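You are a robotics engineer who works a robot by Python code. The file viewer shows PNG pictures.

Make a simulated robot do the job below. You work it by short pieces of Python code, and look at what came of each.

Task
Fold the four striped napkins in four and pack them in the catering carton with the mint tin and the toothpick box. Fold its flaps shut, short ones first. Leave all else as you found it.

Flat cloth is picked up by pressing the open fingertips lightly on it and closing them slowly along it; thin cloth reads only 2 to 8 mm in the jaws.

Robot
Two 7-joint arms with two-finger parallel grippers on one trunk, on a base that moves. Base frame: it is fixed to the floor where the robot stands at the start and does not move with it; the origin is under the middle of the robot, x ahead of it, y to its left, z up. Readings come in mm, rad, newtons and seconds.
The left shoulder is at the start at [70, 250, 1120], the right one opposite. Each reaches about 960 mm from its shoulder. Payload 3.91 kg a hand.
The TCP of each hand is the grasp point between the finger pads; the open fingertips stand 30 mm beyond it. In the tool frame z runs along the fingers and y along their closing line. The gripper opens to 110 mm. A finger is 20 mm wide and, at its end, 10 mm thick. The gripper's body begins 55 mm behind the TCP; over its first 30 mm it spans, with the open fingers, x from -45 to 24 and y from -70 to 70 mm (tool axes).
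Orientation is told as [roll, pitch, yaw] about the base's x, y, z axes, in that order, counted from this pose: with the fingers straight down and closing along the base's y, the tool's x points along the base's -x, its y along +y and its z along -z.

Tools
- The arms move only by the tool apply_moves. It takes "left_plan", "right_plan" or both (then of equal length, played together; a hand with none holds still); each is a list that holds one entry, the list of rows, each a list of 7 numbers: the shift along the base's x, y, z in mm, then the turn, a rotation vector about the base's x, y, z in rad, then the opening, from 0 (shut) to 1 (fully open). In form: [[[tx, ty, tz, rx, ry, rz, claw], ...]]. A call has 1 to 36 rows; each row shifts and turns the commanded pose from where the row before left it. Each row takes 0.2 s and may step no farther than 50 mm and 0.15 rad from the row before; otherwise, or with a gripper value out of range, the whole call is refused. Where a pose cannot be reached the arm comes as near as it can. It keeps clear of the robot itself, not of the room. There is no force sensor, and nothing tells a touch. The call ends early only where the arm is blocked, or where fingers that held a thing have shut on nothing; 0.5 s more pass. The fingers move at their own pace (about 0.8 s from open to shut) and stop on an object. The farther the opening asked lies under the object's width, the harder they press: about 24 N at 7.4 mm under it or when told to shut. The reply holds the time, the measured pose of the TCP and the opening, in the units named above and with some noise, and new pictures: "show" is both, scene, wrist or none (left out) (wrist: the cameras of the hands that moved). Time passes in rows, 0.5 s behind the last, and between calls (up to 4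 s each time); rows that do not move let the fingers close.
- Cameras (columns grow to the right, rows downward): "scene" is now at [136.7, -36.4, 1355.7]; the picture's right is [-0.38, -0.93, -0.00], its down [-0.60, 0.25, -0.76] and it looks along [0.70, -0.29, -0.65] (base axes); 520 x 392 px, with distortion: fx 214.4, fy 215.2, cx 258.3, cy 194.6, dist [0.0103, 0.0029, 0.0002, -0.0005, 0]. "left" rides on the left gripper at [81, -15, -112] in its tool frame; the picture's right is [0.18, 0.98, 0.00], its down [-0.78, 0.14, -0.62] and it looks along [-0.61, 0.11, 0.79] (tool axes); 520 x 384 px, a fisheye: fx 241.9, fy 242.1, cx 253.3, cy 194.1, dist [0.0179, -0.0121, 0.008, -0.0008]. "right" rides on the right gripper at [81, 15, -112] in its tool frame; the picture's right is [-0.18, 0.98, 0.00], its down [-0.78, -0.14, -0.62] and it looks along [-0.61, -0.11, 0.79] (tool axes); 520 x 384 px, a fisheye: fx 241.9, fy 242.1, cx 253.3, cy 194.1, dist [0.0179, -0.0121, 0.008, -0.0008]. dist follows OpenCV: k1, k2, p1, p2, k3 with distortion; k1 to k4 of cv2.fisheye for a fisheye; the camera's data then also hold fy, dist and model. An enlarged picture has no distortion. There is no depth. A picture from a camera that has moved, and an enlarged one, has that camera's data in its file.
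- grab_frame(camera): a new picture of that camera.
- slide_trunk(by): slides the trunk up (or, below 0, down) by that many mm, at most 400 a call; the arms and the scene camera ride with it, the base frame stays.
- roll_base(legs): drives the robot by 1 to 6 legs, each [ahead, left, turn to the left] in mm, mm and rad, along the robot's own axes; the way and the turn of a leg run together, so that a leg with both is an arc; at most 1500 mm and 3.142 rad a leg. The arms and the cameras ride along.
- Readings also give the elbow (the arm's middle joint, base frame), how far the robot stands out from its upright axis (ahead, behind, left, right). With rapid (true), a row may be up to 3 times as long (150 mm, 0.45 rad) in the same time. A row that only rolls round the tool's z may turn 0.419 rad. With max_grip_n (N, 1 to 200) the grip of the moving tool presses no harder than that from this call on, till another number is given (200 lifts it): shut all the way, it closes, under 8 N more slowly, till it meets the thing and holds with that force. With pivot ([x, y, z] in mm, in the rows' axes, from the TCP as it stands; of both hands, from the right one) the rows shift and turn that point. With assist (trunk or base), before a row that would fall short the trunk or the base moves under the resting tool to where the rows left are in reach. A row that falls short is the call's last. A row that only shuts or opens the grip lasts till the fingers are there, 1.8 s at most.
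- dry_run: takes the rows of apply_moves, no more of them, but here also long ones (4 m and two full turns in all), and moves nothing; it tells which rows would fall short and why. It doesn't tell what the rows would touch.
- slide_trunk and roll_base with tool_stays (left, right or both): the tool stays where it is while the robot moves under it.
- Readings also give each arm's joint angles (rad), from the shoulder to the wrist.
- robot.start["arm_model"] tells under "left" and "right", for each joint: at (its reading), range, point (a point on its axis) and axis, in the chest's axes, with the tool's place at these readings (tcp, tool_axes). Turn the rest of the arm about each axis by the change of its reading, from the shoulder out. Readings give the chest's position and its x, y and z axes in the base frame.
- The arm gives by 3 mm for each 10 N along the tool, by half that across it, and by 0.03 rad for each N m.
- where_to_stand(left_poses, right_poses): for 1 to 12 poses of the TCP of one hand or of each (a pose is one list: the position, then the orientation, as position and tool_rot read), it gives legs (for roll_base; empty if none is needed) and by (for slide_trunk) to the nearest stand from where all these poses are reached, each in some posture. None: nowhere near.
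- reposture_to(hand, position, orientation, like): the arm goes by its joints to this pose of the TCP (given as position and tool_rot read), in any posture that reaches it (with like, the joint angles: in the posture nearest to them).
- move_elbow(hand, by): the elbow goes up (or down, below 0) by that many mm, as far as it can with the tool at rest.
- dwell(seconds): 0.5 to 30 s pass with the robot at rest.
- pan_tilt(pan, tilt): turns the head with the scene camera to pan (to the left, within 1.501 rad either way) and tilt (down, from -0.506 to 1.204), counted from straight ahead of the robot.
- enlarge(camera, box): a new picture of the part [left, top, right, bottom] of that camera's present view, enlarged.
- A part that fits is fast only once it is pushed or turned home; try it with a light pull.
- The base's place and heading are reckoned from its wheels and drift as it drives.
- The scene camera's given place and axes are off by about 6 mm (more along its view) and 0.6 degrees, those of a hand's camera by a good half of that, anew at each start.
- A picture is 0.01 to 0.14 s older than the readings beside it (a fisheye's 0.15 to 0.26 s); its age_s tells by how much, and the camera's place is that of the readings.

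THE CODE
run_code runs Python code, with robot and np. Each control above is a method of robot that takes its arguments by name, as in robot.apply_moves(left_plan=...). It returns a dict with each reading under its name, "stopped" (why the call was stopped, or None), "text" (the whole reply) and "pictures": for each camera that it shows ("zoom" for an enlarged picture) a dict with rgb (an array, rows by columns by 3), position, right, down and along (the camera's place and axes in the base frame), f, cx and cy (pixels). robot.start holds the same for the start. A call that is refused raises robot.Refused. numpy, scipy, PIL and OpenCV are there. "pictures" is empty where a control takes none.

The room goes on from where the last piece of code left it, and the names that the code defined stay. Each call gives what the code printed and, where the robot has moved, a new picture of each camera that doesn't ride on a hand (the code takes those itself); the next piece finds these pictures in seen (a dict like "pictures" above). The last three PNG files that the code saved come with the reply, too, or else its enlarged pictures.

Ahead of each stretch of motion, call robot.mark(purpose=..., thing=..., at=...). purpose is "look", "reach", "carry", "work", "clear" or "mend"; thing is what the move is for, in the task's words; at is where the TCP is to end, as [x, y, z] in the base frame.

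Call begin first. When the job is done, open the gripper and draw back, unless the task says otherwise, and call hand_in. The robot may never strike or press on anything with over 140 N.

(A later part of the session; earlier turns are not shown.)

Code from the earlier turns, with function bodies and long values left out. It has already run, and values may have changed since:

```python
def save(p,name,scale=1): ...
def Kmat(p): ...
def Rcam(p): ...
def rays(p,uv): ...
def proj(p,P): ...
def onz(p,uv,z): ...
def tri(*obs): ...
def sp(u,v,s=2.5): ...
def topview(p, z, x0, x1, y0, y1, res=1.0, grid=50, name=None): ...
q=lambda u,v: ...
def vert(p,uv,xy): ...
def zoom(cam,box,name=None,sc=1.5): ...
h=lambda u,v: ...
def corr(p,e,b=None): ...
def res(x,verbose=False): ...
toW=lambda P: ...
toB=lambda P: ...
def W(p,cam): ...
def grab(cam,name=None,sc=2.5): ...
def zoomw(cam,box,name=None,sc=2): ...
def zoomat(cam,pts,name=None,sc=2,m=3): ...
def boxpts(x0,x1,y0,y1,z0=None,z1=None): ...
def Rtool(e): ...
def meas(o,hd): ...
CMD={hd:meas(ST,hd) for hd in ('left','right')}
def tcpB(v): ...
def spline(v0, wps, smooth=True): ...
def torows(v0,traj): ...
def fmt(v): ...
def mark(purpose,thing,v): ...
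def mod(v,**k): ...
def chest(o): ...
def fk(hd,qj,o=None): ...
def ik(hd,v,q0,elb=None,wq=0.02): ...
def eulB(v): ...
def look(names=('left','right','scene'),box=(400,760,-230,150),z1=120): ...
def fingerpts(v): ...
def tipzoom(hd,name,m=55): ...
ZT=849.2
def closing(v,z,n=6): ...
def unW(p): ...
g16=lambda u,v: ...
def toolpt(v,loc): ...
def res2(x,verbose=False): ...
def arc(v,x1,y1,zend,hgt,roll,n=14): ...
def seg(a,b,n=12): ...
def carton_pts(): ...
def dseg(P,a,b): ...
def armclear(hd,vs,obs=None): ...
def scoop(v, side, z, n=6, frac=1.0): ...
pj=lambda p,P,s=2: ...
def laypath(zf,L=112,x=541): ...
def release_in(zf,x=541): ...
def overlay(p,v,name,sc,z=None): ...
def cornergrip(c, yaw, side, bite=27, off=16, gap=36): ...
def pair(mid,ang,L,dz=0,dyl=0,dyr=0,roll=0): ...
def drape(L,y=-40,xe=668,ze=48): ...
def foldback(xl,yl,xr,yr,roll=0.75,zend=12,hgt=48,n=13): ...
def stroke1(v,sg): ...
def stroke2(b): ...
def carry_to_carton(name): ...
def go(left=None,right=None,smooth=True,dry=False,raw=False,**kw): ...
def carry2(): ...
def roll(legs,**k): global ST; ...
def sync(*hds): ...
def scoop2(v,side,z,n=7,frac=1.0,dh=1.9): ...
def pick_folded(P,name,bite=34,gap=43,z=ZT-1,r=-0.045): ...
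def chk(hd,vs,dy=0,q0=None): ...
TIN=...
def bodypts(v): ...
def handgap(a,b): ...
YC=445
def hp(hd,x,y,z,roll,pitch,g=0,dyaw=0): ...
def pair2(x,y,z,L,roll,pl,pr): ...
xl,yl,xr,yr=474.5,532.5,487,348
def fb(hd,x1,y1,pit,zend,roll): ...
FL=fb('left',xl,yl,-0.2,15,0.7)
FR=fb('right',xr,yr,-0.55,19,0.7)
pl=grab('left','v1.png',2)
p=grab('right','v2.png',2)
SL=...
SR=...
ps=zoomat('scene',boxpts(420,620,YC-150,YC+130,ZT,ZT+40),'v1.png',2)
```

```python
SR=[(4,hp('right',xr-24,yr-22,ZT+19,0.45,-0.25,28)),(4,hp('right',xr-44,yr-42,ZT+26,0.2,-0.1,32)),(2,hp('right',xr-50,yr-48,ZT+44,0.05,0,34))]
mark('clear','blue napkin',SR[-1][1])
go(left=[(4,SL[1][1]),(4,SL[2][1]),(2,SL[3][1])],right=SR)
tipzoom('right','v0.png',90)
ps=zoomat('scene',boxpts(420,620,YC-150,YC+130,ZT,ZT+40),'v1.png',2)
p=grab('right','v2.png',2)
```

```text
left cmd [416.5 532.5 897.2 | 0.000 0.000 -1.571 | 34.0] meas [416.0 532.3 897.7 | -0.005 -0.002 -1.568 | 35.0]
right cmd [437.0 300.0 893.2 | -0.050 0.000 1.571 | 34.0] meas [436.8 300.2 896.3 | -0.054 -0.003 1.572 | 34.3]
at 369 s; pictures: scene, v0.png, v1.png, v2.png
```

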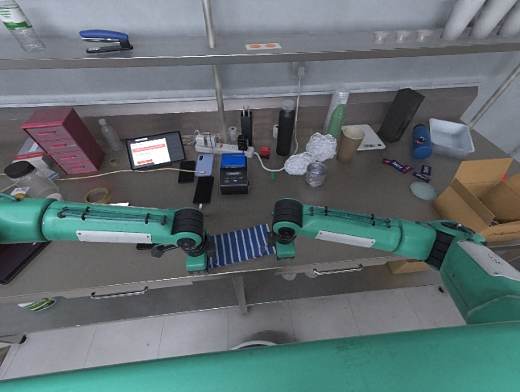

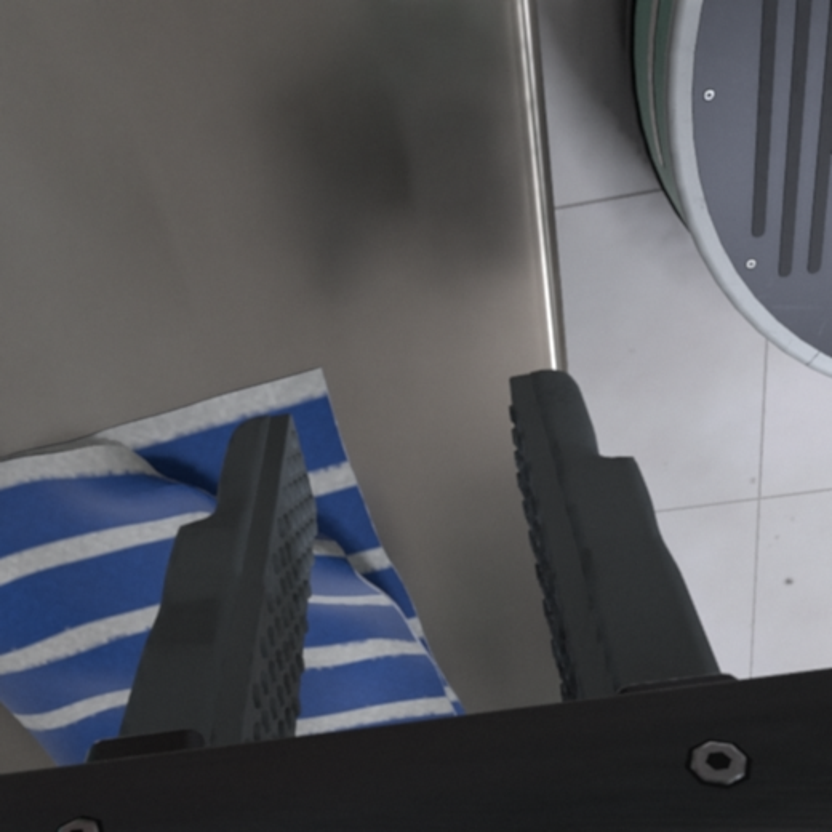

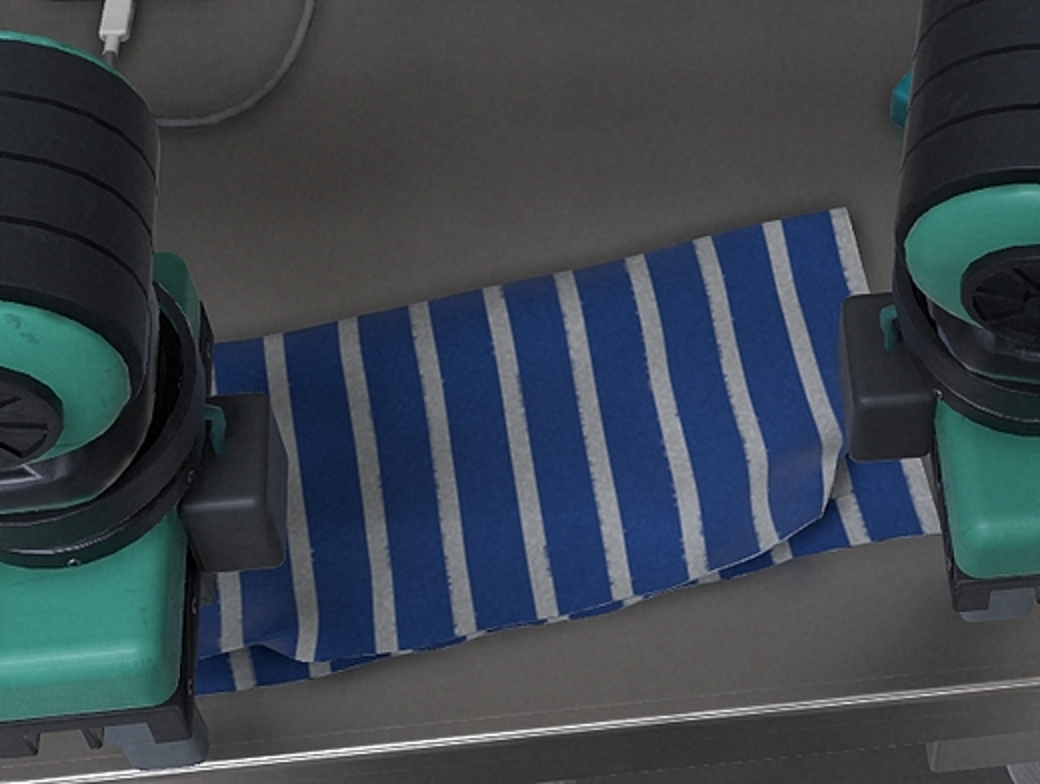

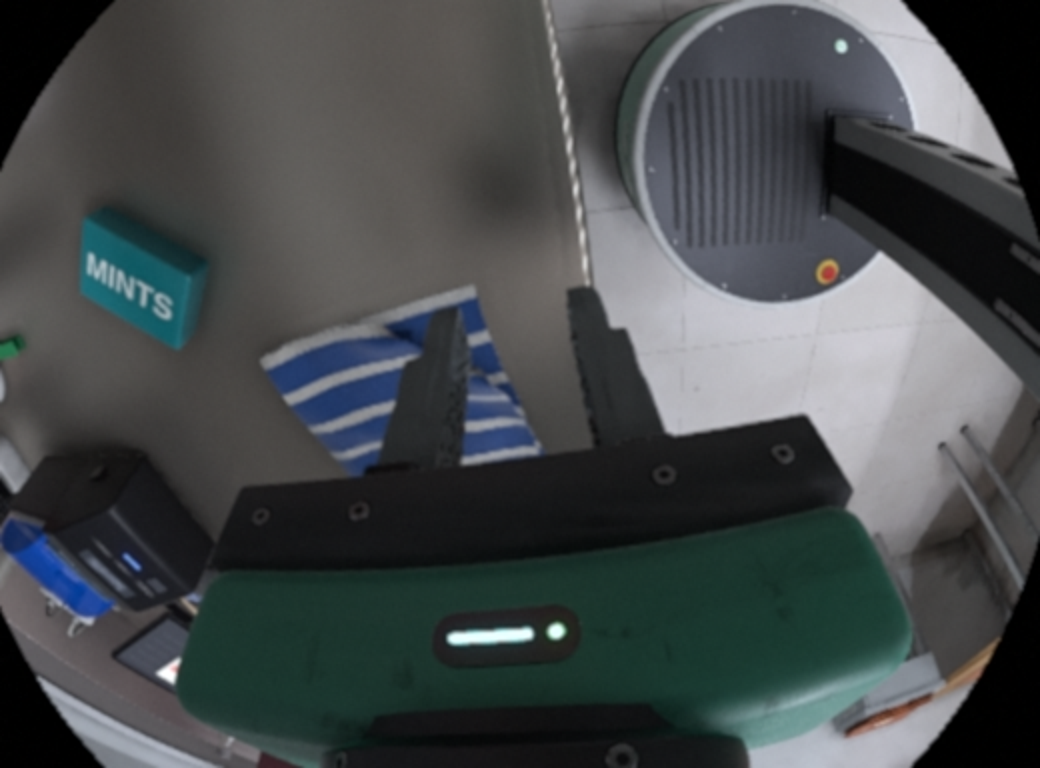

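```python
Z1=zoomat('scene',boxpts(455,510,305,370,ZT,ZT+20),'v0.png',2)
Z2=zoomw('right',[185,135,275,225],'v1.png',2)
pl=grab('left','v2.png',2)
```

```text
at 369 s; pictures: v0.png, v1.png, v2.png
```

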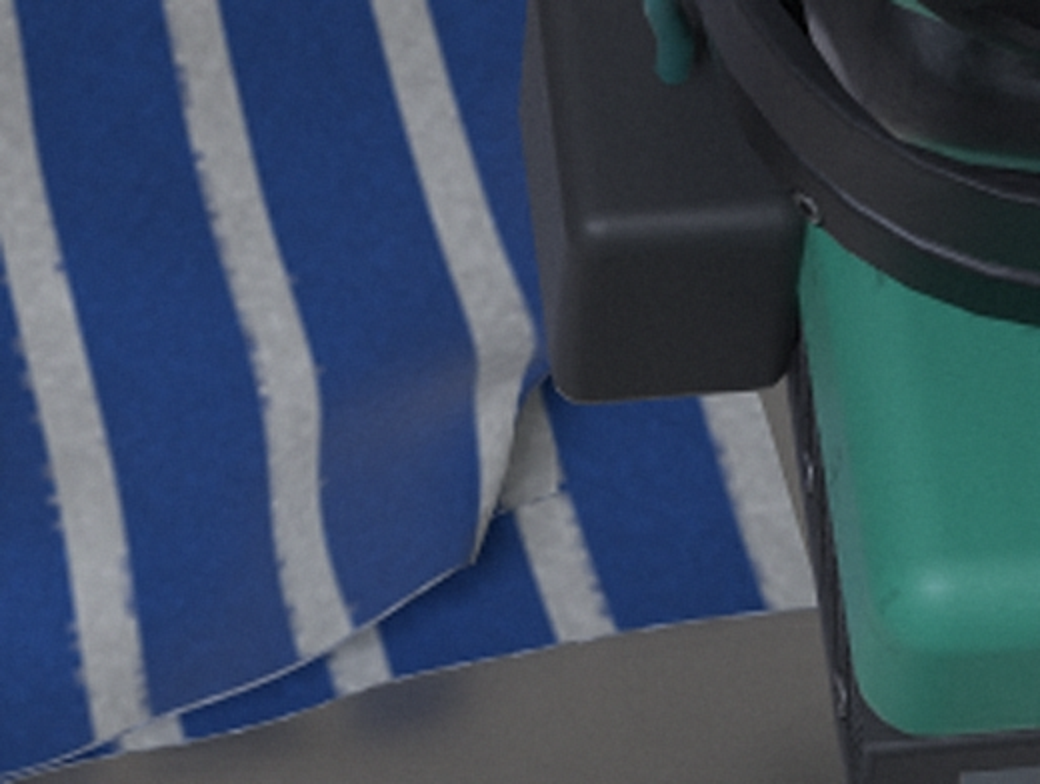

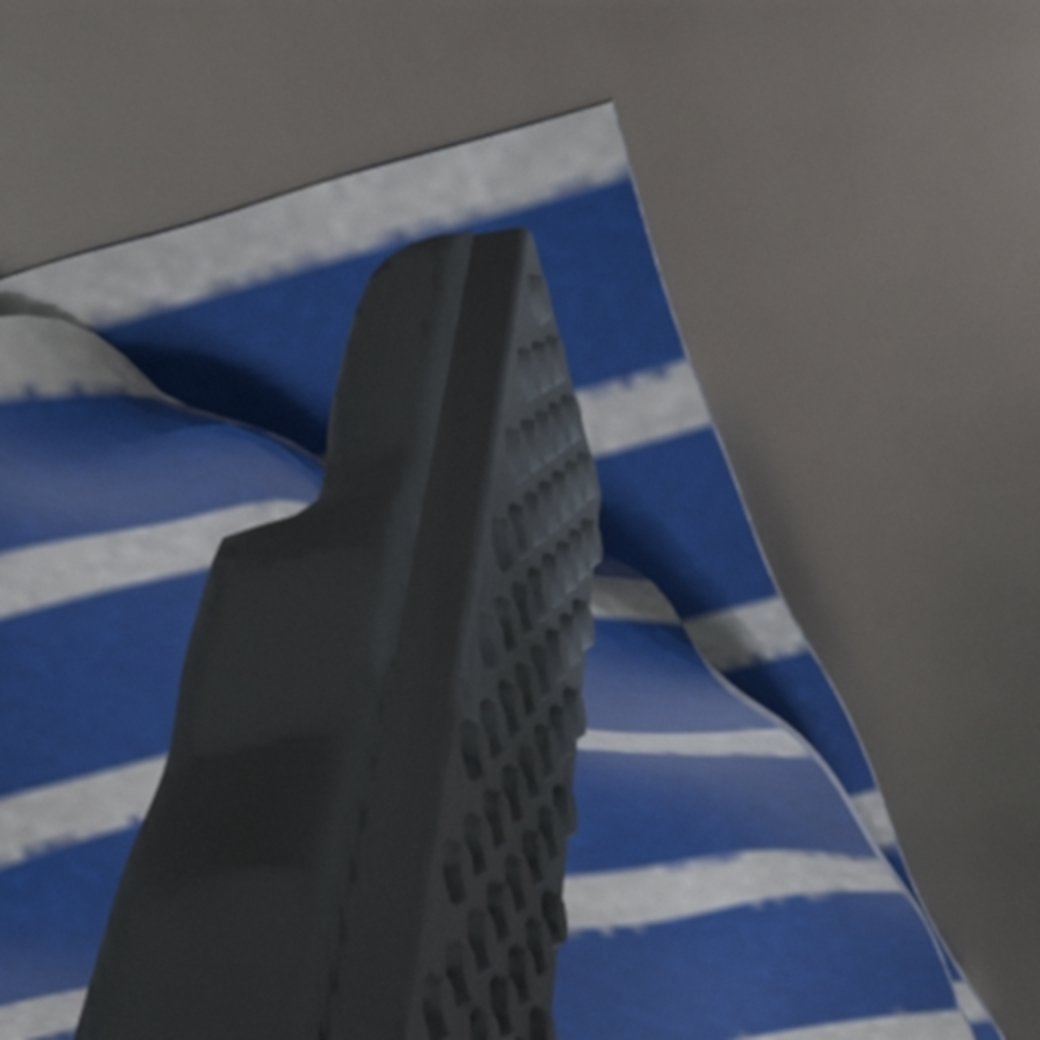

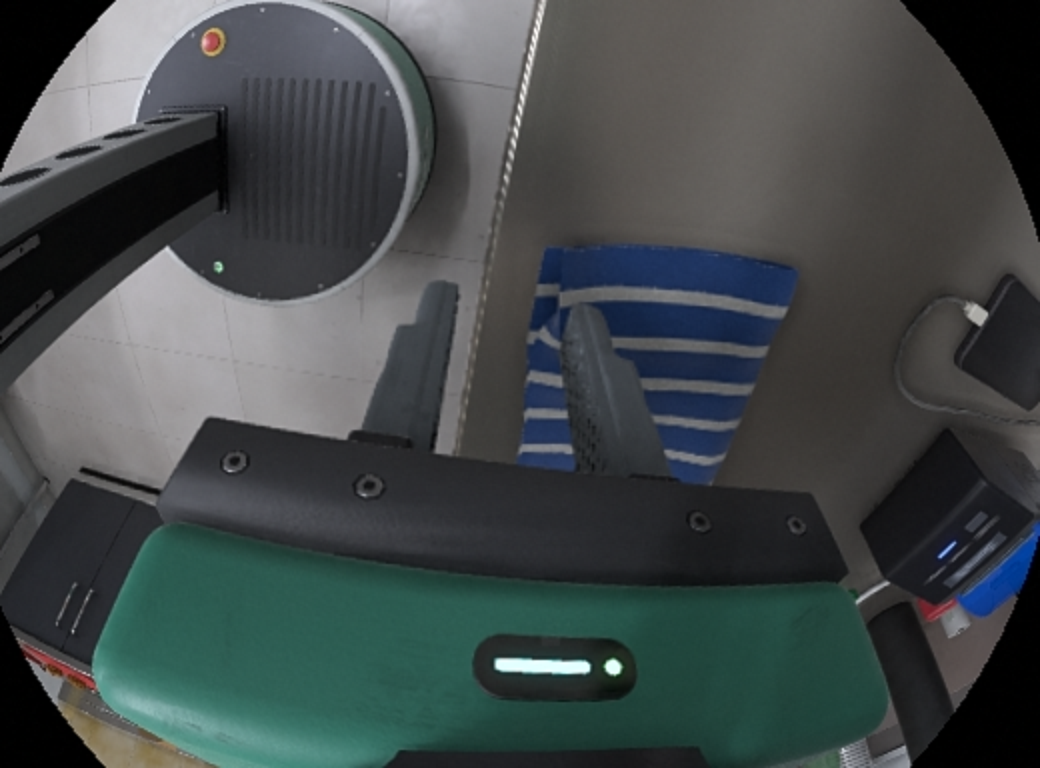

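```python
E1=onz(ps,[h(846,208),h(940,533),h(200,692),h(215,343)],ZT+2); print(E1)
E2=onz(p,[h(261,362),h(474,286),h(380,314)],ZT+2); print(E2)
E3=onz(pl,[h(546,248),h(798,270),h(680,246),h(562,249)],ZT+2); print(E3)
tc=TIN['top'].mean(0); d=TIN['top'][2]-TIN['top'][1]; print(tc,np.arctan2(d[1],d[0]),np.linalg.norm(d),np.linalg.norm(TIN['top'][0]-TIN['top'][1]))
print(onz(p,[h(83,222),h(80,290),h(181,322),h(190,277)],ZT+22))
xm=526; ye=np.interp(xm,[E2[1,0],E2[0,0]],[E2[1,1],E2[0,1]]); yw=np.arctan2(E2[0,1]-E2[1,1],E2[0,0]-E2[1,0]); print(ye,yw)
gL=np.array([xm,ye+33-21,ZT-2.4,0.033,0,yw,42])
WL=[(4,[450,500,925,0,0,-1.0,38]),(5,[505,400,925,0,0,-0.3,42]),(4,mod(gL,z=ZT+40))]
WR=[(4,[470,220,935,0,0,1.1,40]),(5,[540,120,960,0,0,0.3,55]),(4,[570,100,965,0,0,-0.2,66])]
A=spline(CMD['left'],WL,True); B=spline(CMD['right'],WR,True); print([handgap(a,b) for a,b in zip(A,B)], handgap(gL,B[-1]))
```

```text
[[581.6 321.5 851.2]
 [458.4 306.5 851.2]
 [428.5 536.3 851.2]
 [548.3 538.1 851.2]]
[[582.6 326.4 851.2]
 [458.3 305.1 851.2]
 [504.8 311.4 851.2]]
[[428.2 542.8 851.2]
 [543.7 561.9 851.2]
 [482.7 556.6 851.2]
 [434.7 543.7 851.2]]
[626.6 260.5 871.2] -0.7509495943919435 72.4694285821061 47.18158624256639
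[[635.6 216.7 871.2]
 [665.7 248.3 871.2]
 [601.2 283.9 871.2]
 [581.3 263.5 871.2]]
316.71725342766007 0.16987267187890126
[np.float64(132.0), np.float64(135.1), np.float64(130.5), np.float64(127.1), np.float64(123.7), np.float64(120.4), np.float64(118.3), np.float64(116.6), np.float64(113.7), np.float64(107.2), np.float64(97.6), np.float64(85.0), np.float64(79.1)] 90.4
at 369 s; pictures: none, as the robot has not moved
```

```python
gL=np.array([526,315+33-21,ZT-2.4,0.033,0,0.15,42]); WL[-1]=(4,mod(gL,z=ZT+36))
mark('reach','blue napkin',gL)
go(left=WL,right=WR)
pl=grab('left'); overlay(pl,gL,'v0.png',2,ZT+2)
t=tipzoom('left','v1.png',85); overlay(t,gL,'v1.png',2,ZT+2)
```

```text
left cmd [526.0 327.0 885.2 | 0.033 0.000 0.150 | 42.0] meas [525.5 325.6 884.4 | 0.026 0.000 0.149 | 41.0]
right cmd [570.0 100.0 965.0 | 0.000 0.000 -0.200 | 66.0] meas [569.5 98.9 967.4 | -0.005 0.002 -0.201 | 66.3]
at 373 s; pictures: scene, v0.png, v1.png
```

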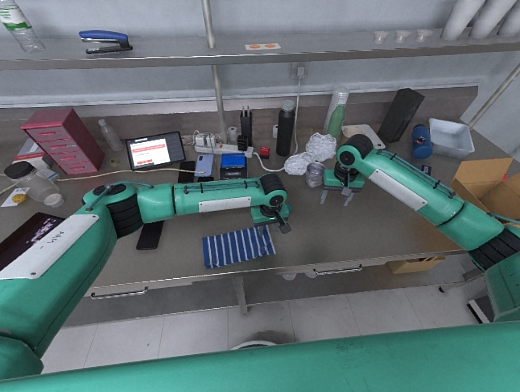

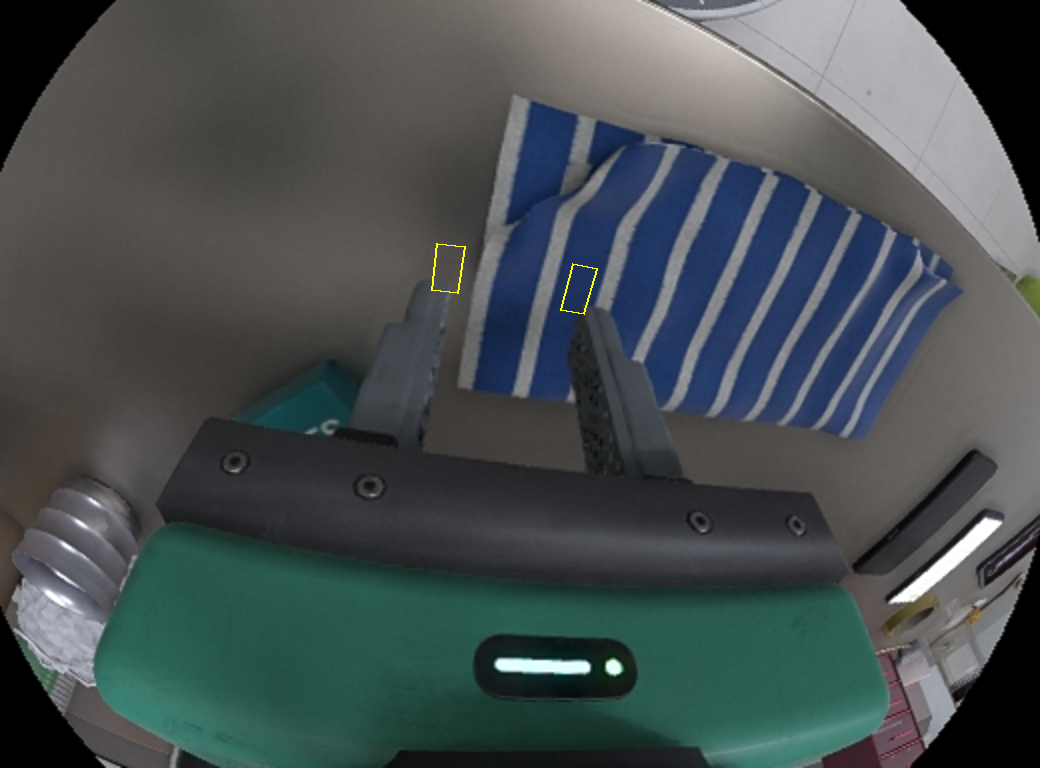

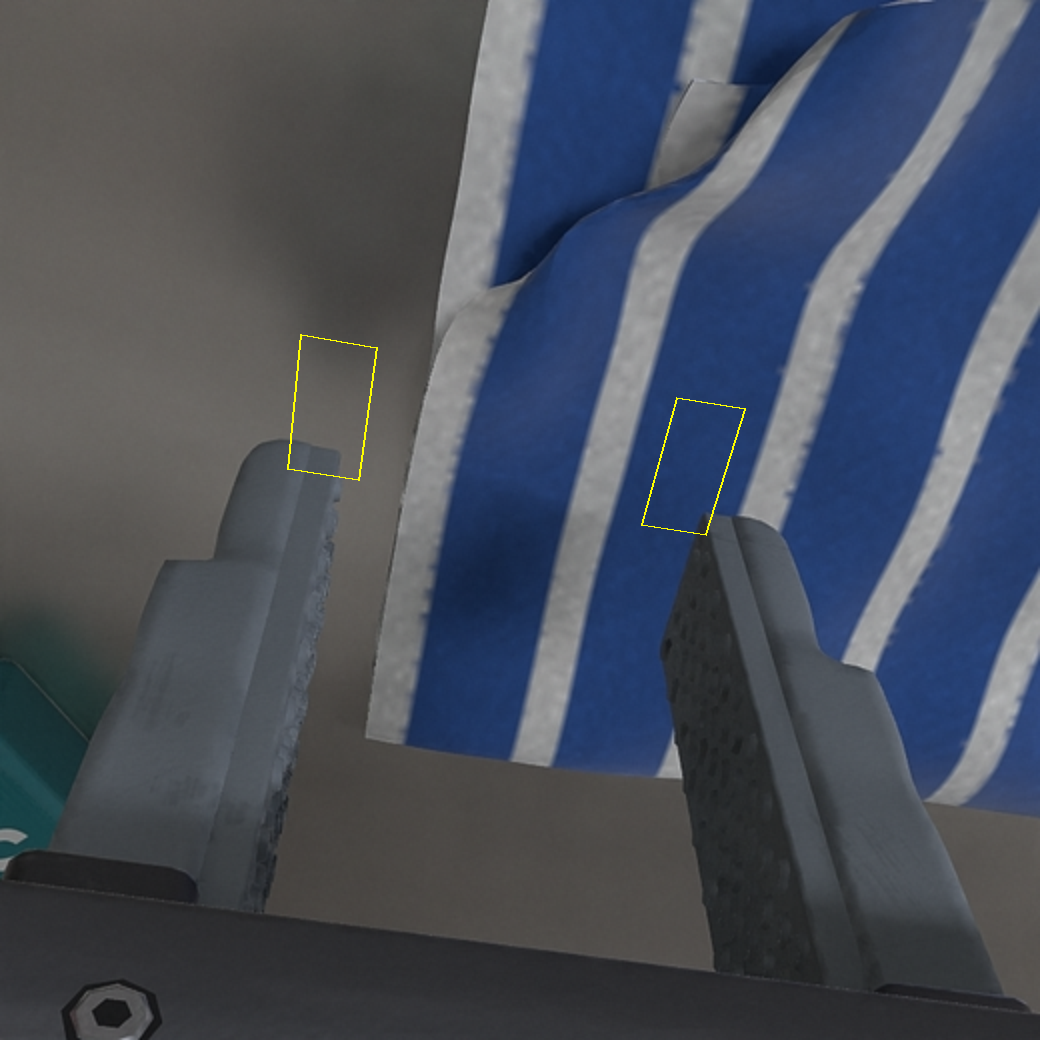

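```python
gL=mod(gL,x=528,y=328)
go(left=[(3,mod(gL,z=ZT+10)),(2,gL)])
tipzoom('left','v0.png',70)
S=scoop(gL,-1,gL[2],n=7,frac=0.6)
go(left=S,raw=True)
tipzoom('left','v1.png',70)
pl=grab('left','v2.png',2)
```

```text
left cmd [528.0 328.0 846.8 | 0.033 0.000 0.150 | 42.0] meas [527.7 326.0 849.3 | 0.028 -0.002 0.149 | 41.1]
left cmd [526.3 339.3 846.8 | 0.033 0.000 0.150 | 0.0] meas [526.8 336.1 849.8 | 0.025 -0.004 0.148 | 8.3]
at 381 s; pictures: scene, v0.png, v1.png, v2.png
```

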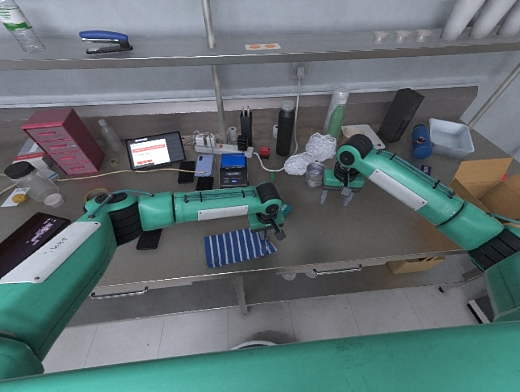

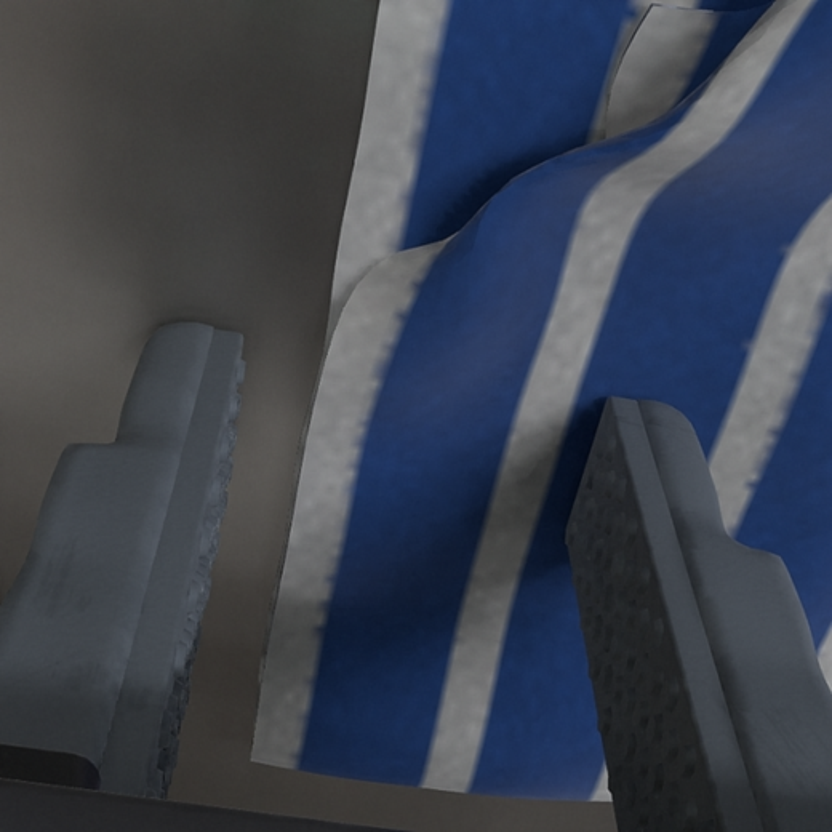

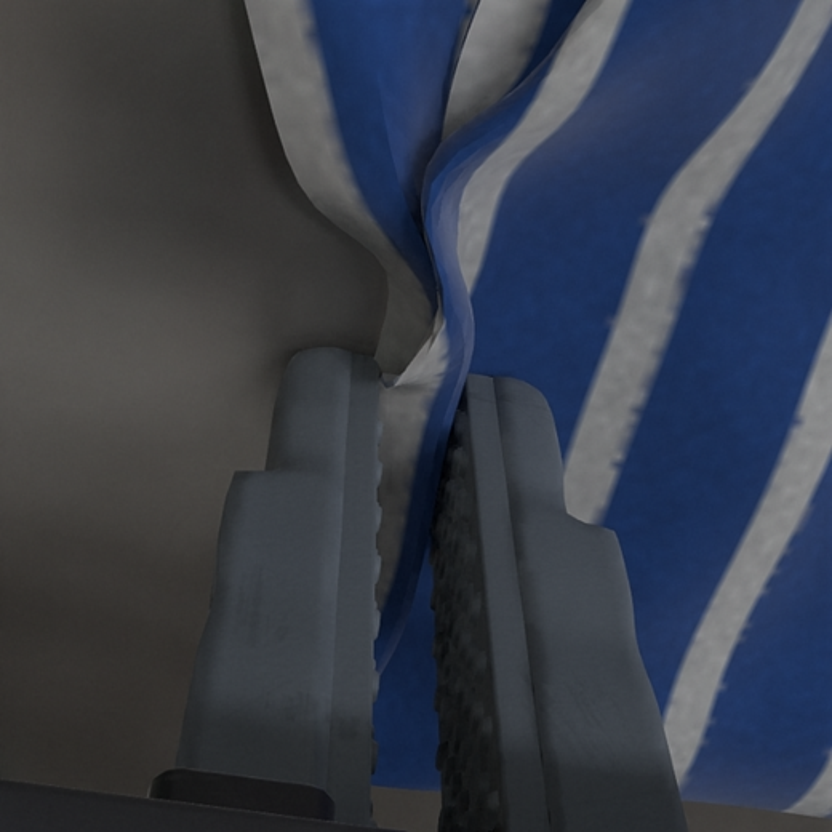

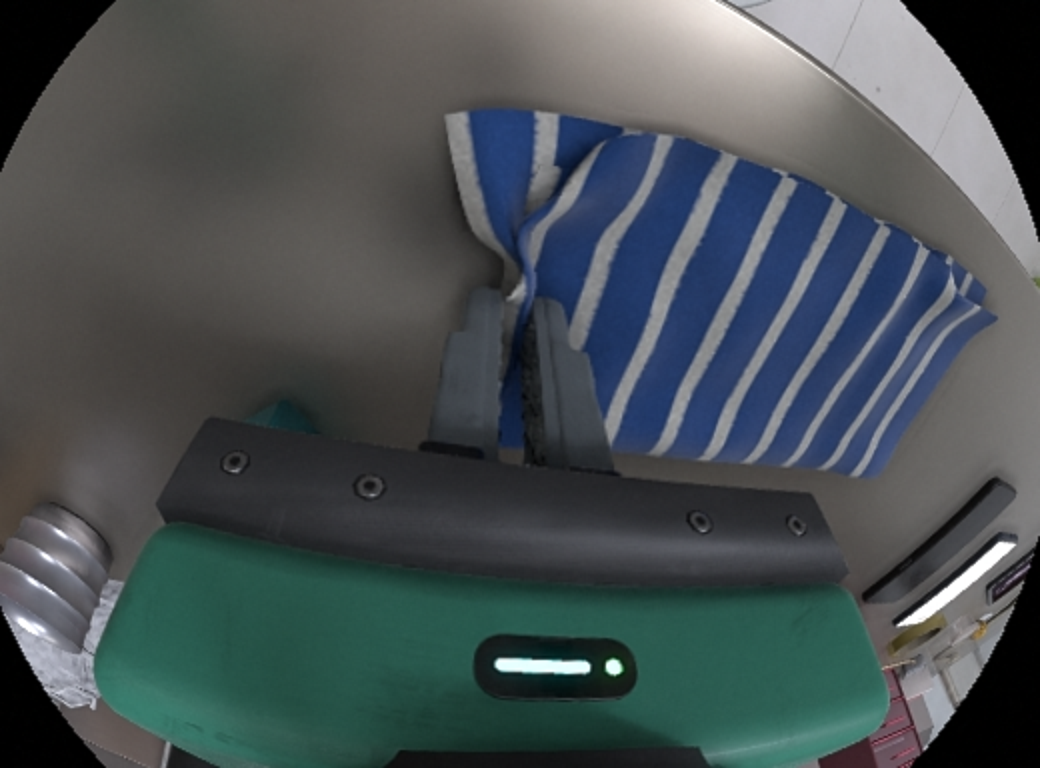

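```python
tr=arc(CMD['left'],501,520,ZT+18,76,-0.6,n=15)
mark('work','blue napkin',tr[-1])
go(left=tr[:3],raw=True)
tipzoom('left','v0.png',80)
pl=grab('left','v1.png',2)
ps=zoomat('scene',boxpts(420,620,YC-150,YC+130,ZT,ZT+40),'v2.png',2)
```

```text
left cmd [523.9 356.3 884.8 | -0.063 0.000 0.150 | 0.0] meas [523.6 354.8 885.4 | -0.068 0.005 0.147 | 3.6]
at 383 s; pictures: scene, v0.png, v1.png, v2.png
```

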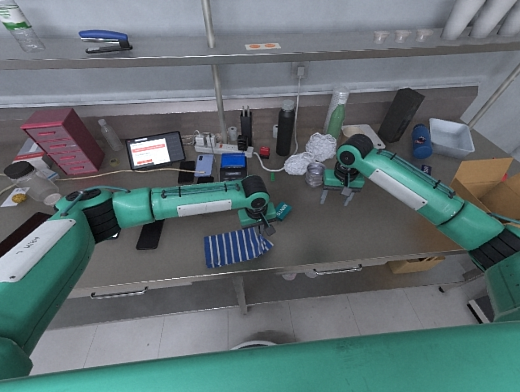

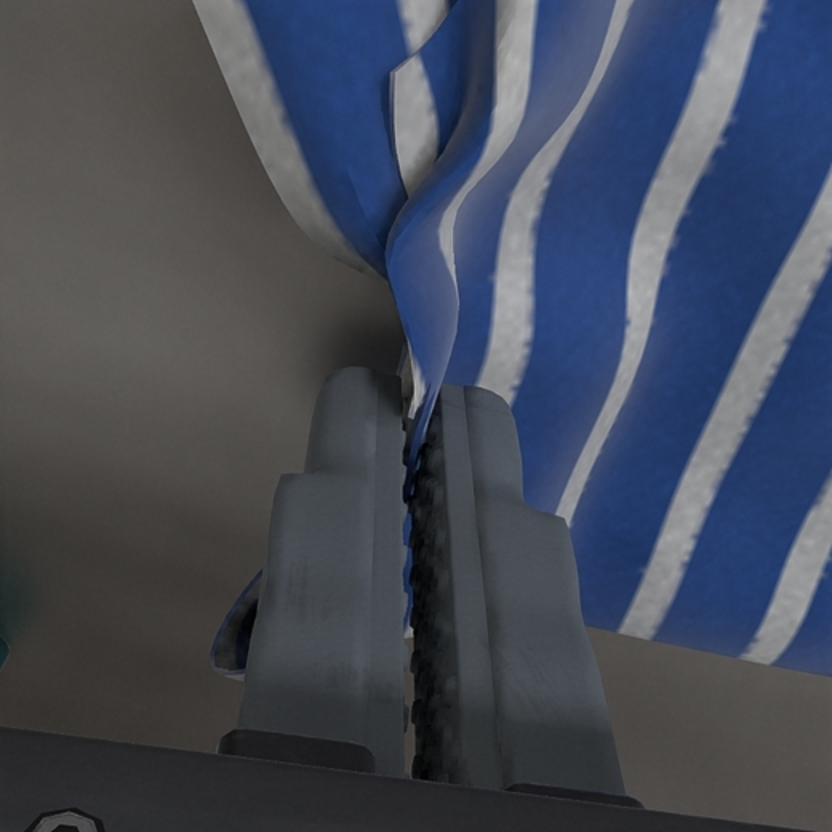

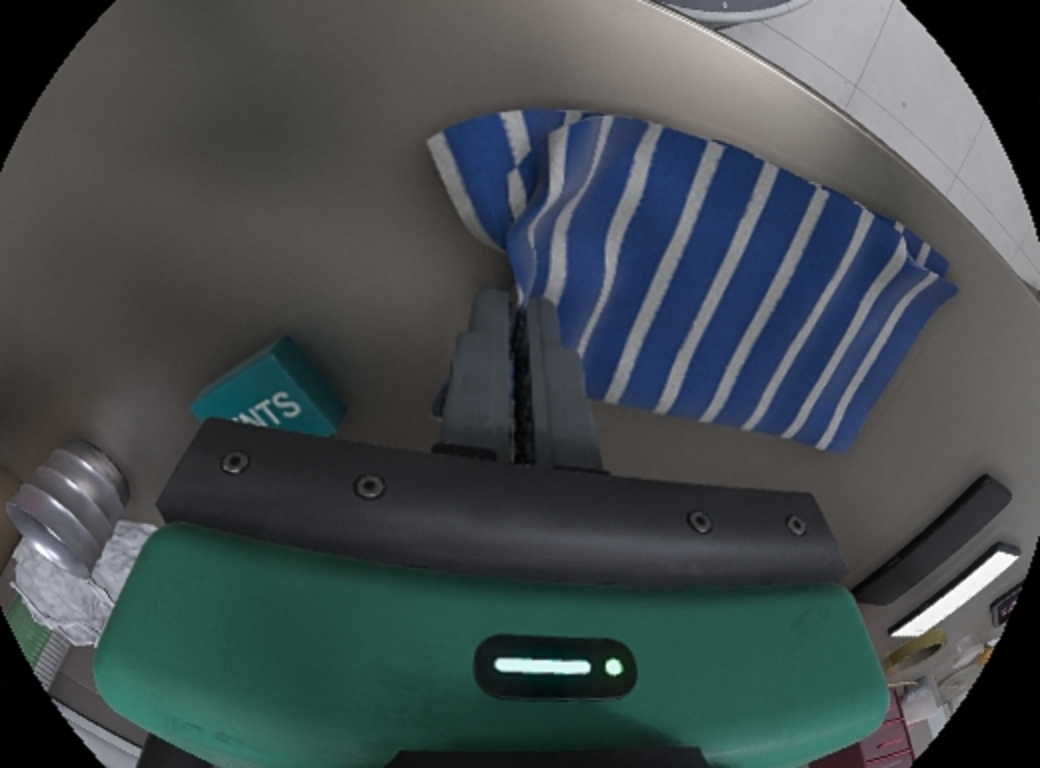

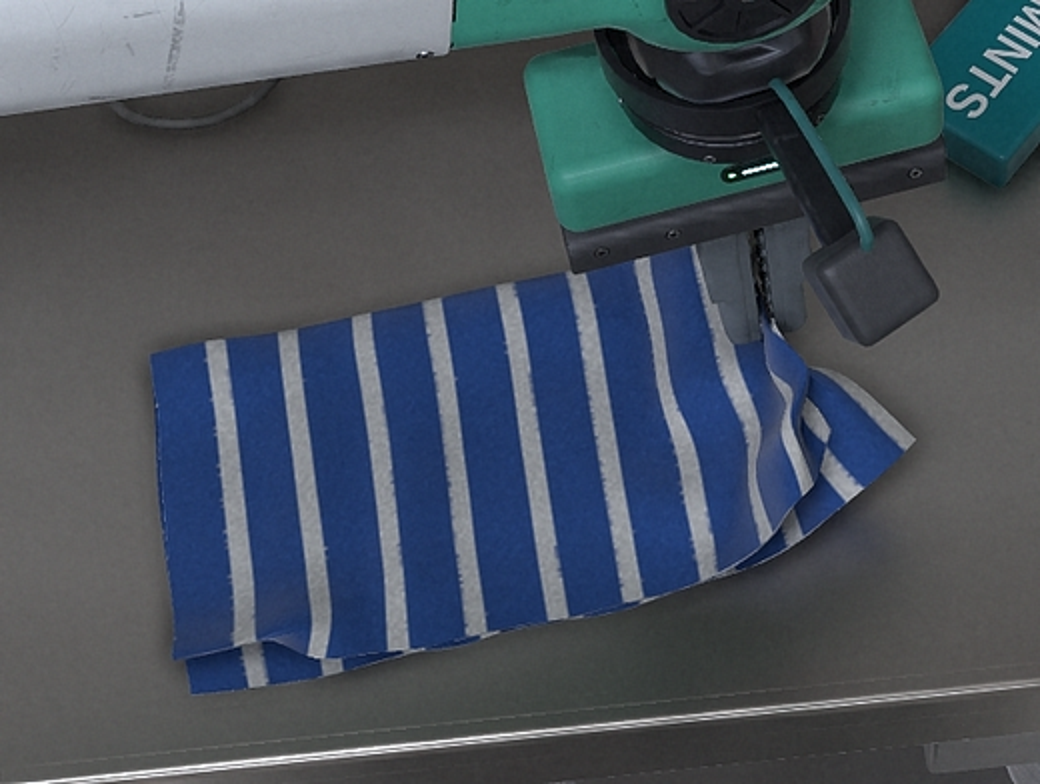

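```python
print(onz(ps,[h(150,354),h(191,693)],ZT+2), onz(pl,[h(838,453),h(950,262)],ZT+2))
go(left=tr[3:],raw=True)
tipzoom('left','v0.png',90)
pl=grab('left','v1.png',2)
ps=zoomat('scene',boxpts(420,620,YC-150,YC+130,ZT,ZT+40),'v2.png',2)
```

```text
[[546.7 558.6 851.2]
 [429.  538.1 851.2]] [[549.1 555.1 851.2]
 [429.8 534.8 851.2]]
left cmd [501.0 520.0 867.2 | -0.600 0.000 0.150 | 0.0] meas [500.5 518.9 867.4 | -0.606 0.003 0.151 | 3.6]
at 391 s; pictures: scene, v0.png, v1.png, v2.png
```

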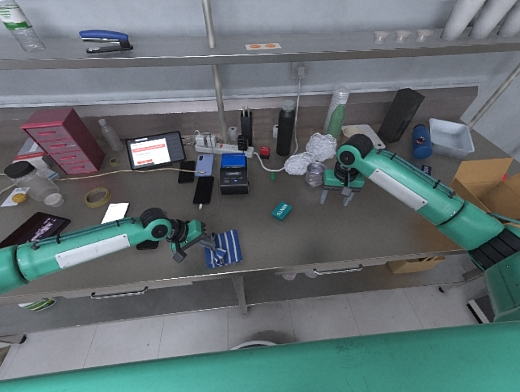

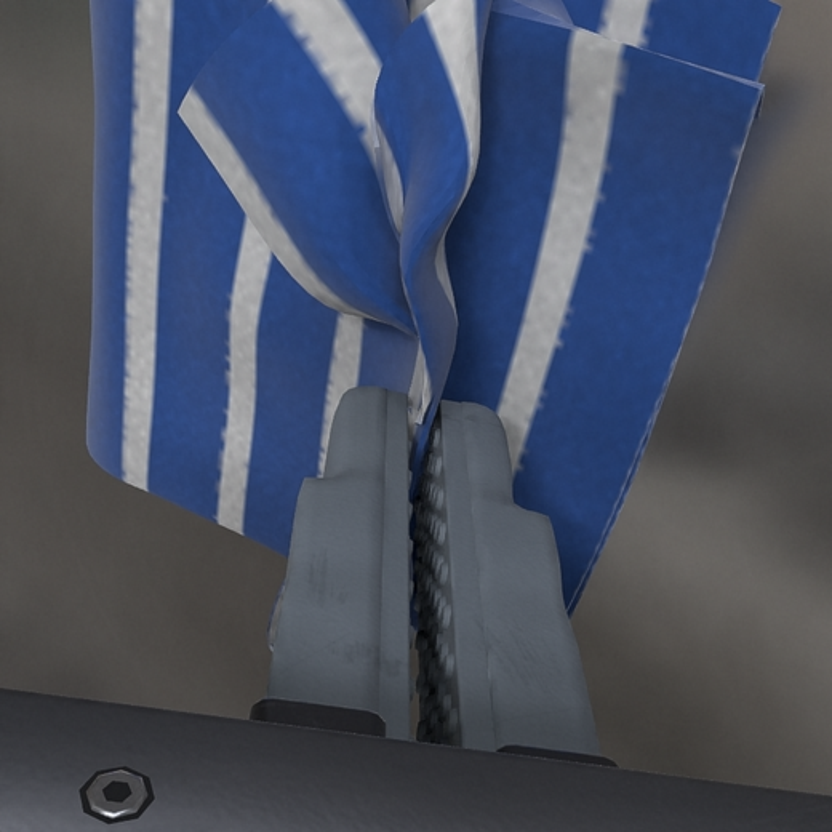

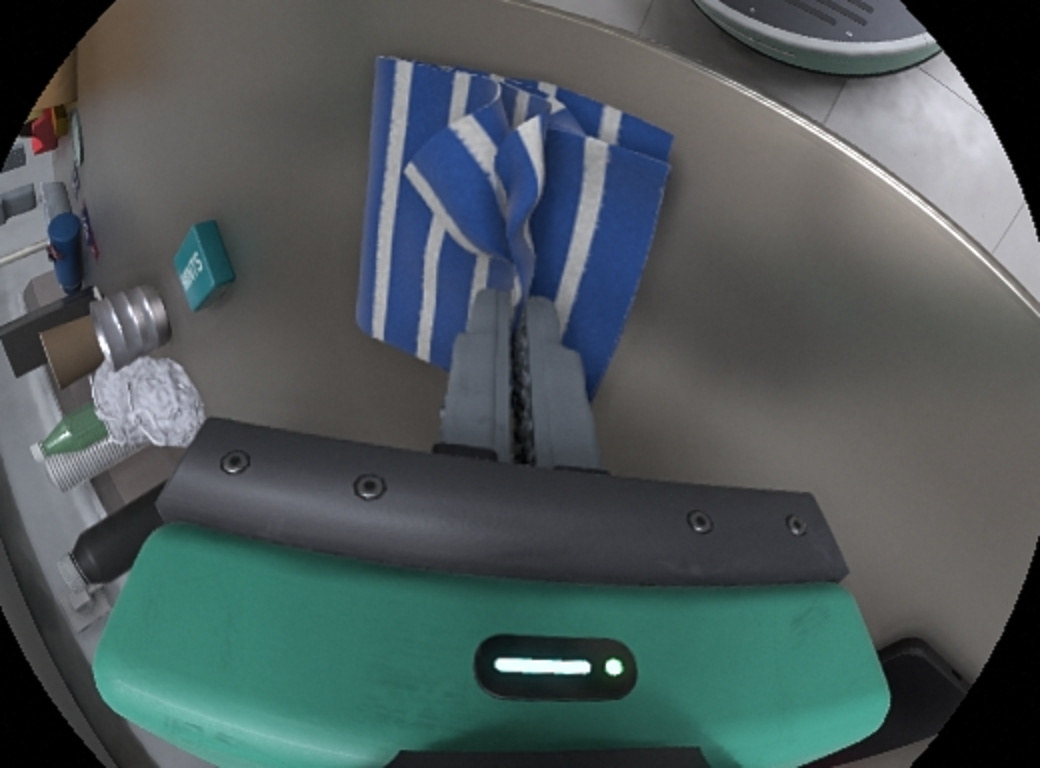

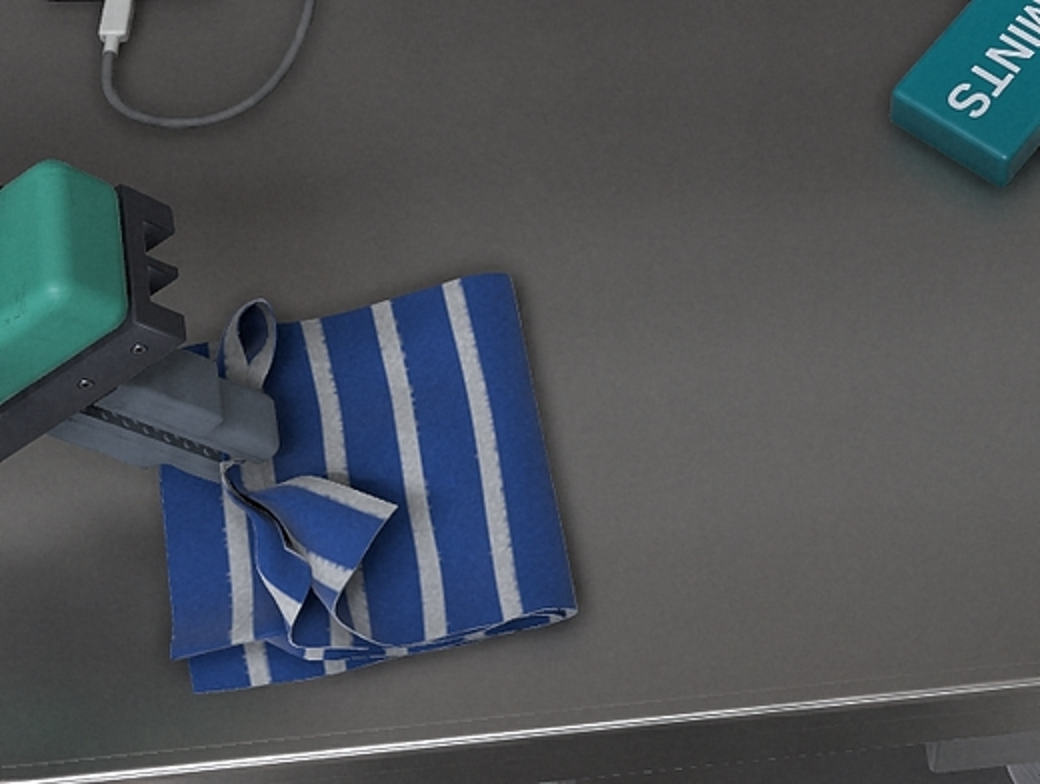

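```python
Cq=onz(ps,[h(510,274),h(577,612)],ZT+5); print(Cq)
b=CMD['left'].copy(); u=np.array([-np.sin(b[5]),np.cos(b[5])])
def st(d,z,r,g): return mod(b,x=b[0]+u[0]*d,y=b[1]+u[1]*d,z=z,r=r,g=g)
W_=[(3,st(9,ZT+17,-0.35,30)),(3,st(27,ZT+10.5,-0.1,34)),(3,st(57,ZT+8,0,34)),(2,st(59,ZT+50,0,34))]
print(np.linalg.norm(Cq[0,:2]-[546.7,558.6]),np.linalg.norm(Cq[1,:2]-[429,538.1]))
go(left=W_)
pl=grab('left','v1.png',2)
ps=zoomat('scene',boxpts(420,600,400,600,ZT,ZT+30),'v2.png',2)
```

```text
[[564.1 438.8 854.2]
 [441.9 421.7 854.2]]
121.03127058068546 117.14734410172349
left cmd [492.2 578.3 899.2 | 0.000 0.000 0.150 | 34.0] meas [491.5 577.1 899.9 | -0.007 0.000 0.151 | 32.6]
at 397 s; pictures: scene, v1.png, v2.png
```

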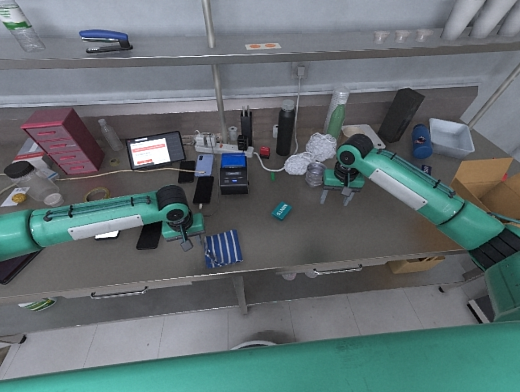

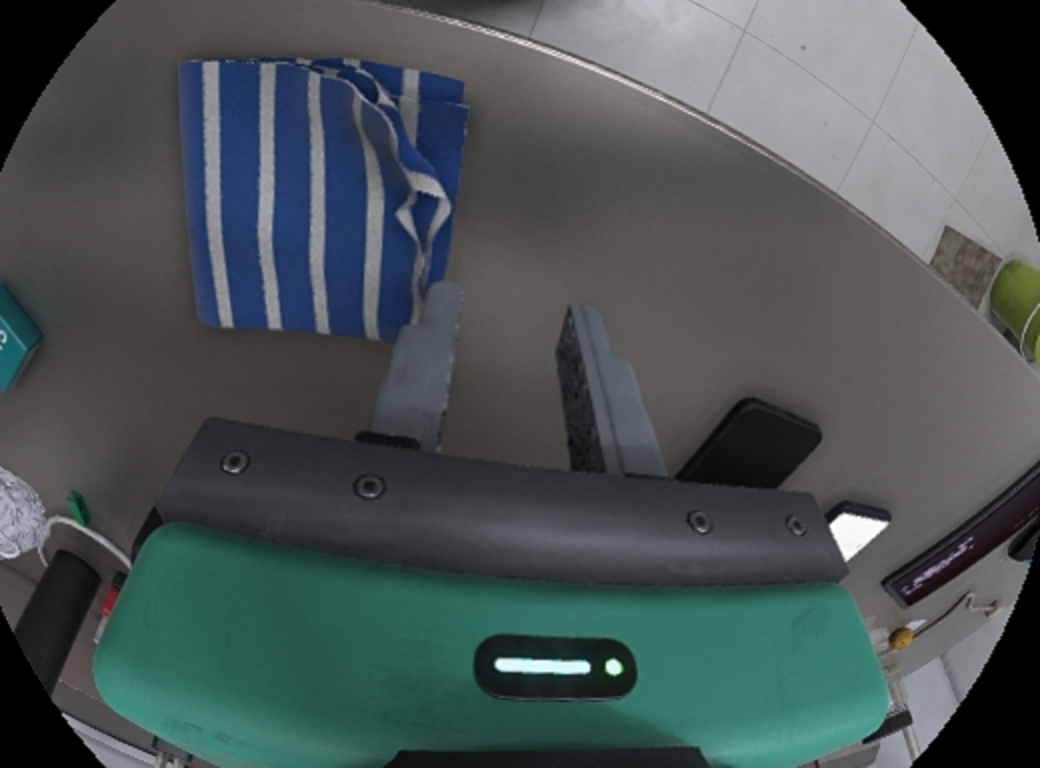

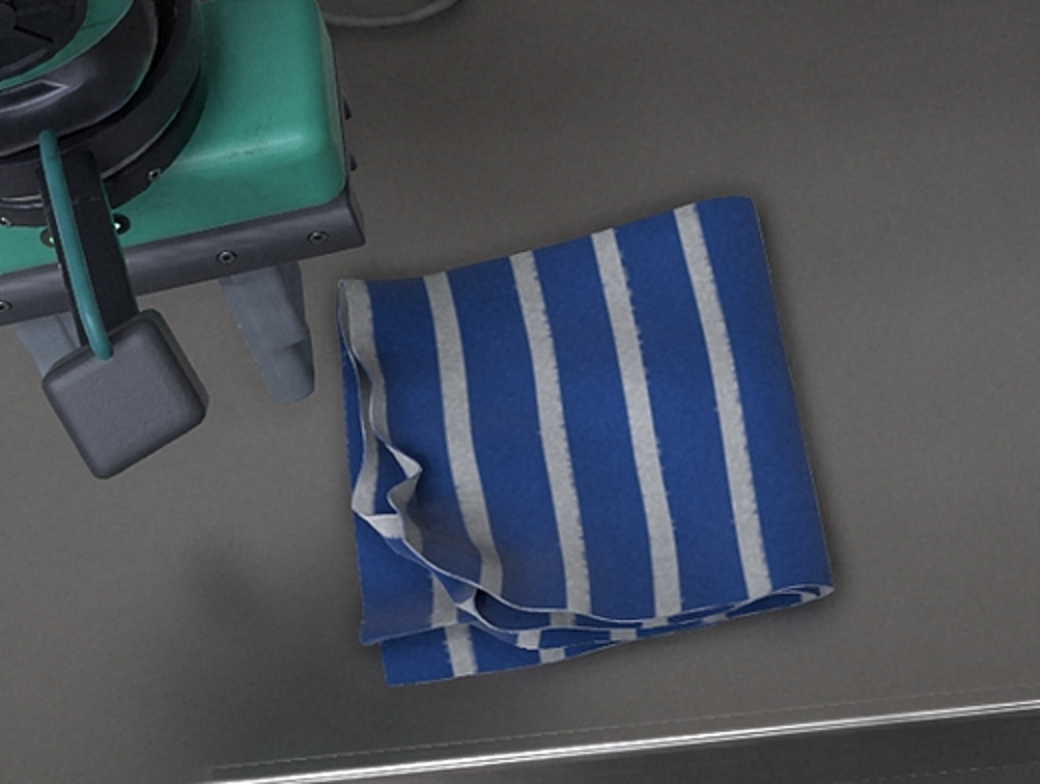

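```python
Z1=zoomat('scene',boxpts(430,510,490,555,ZT,ZT+30),'v0.png',2)
Z2=zoomw('left',[155,25,245,135],'v1.png',2)
p=grab('right','v2.png',2)
```

```text
at 397 s; pictures: v0.png, v1.png, v2.png
```

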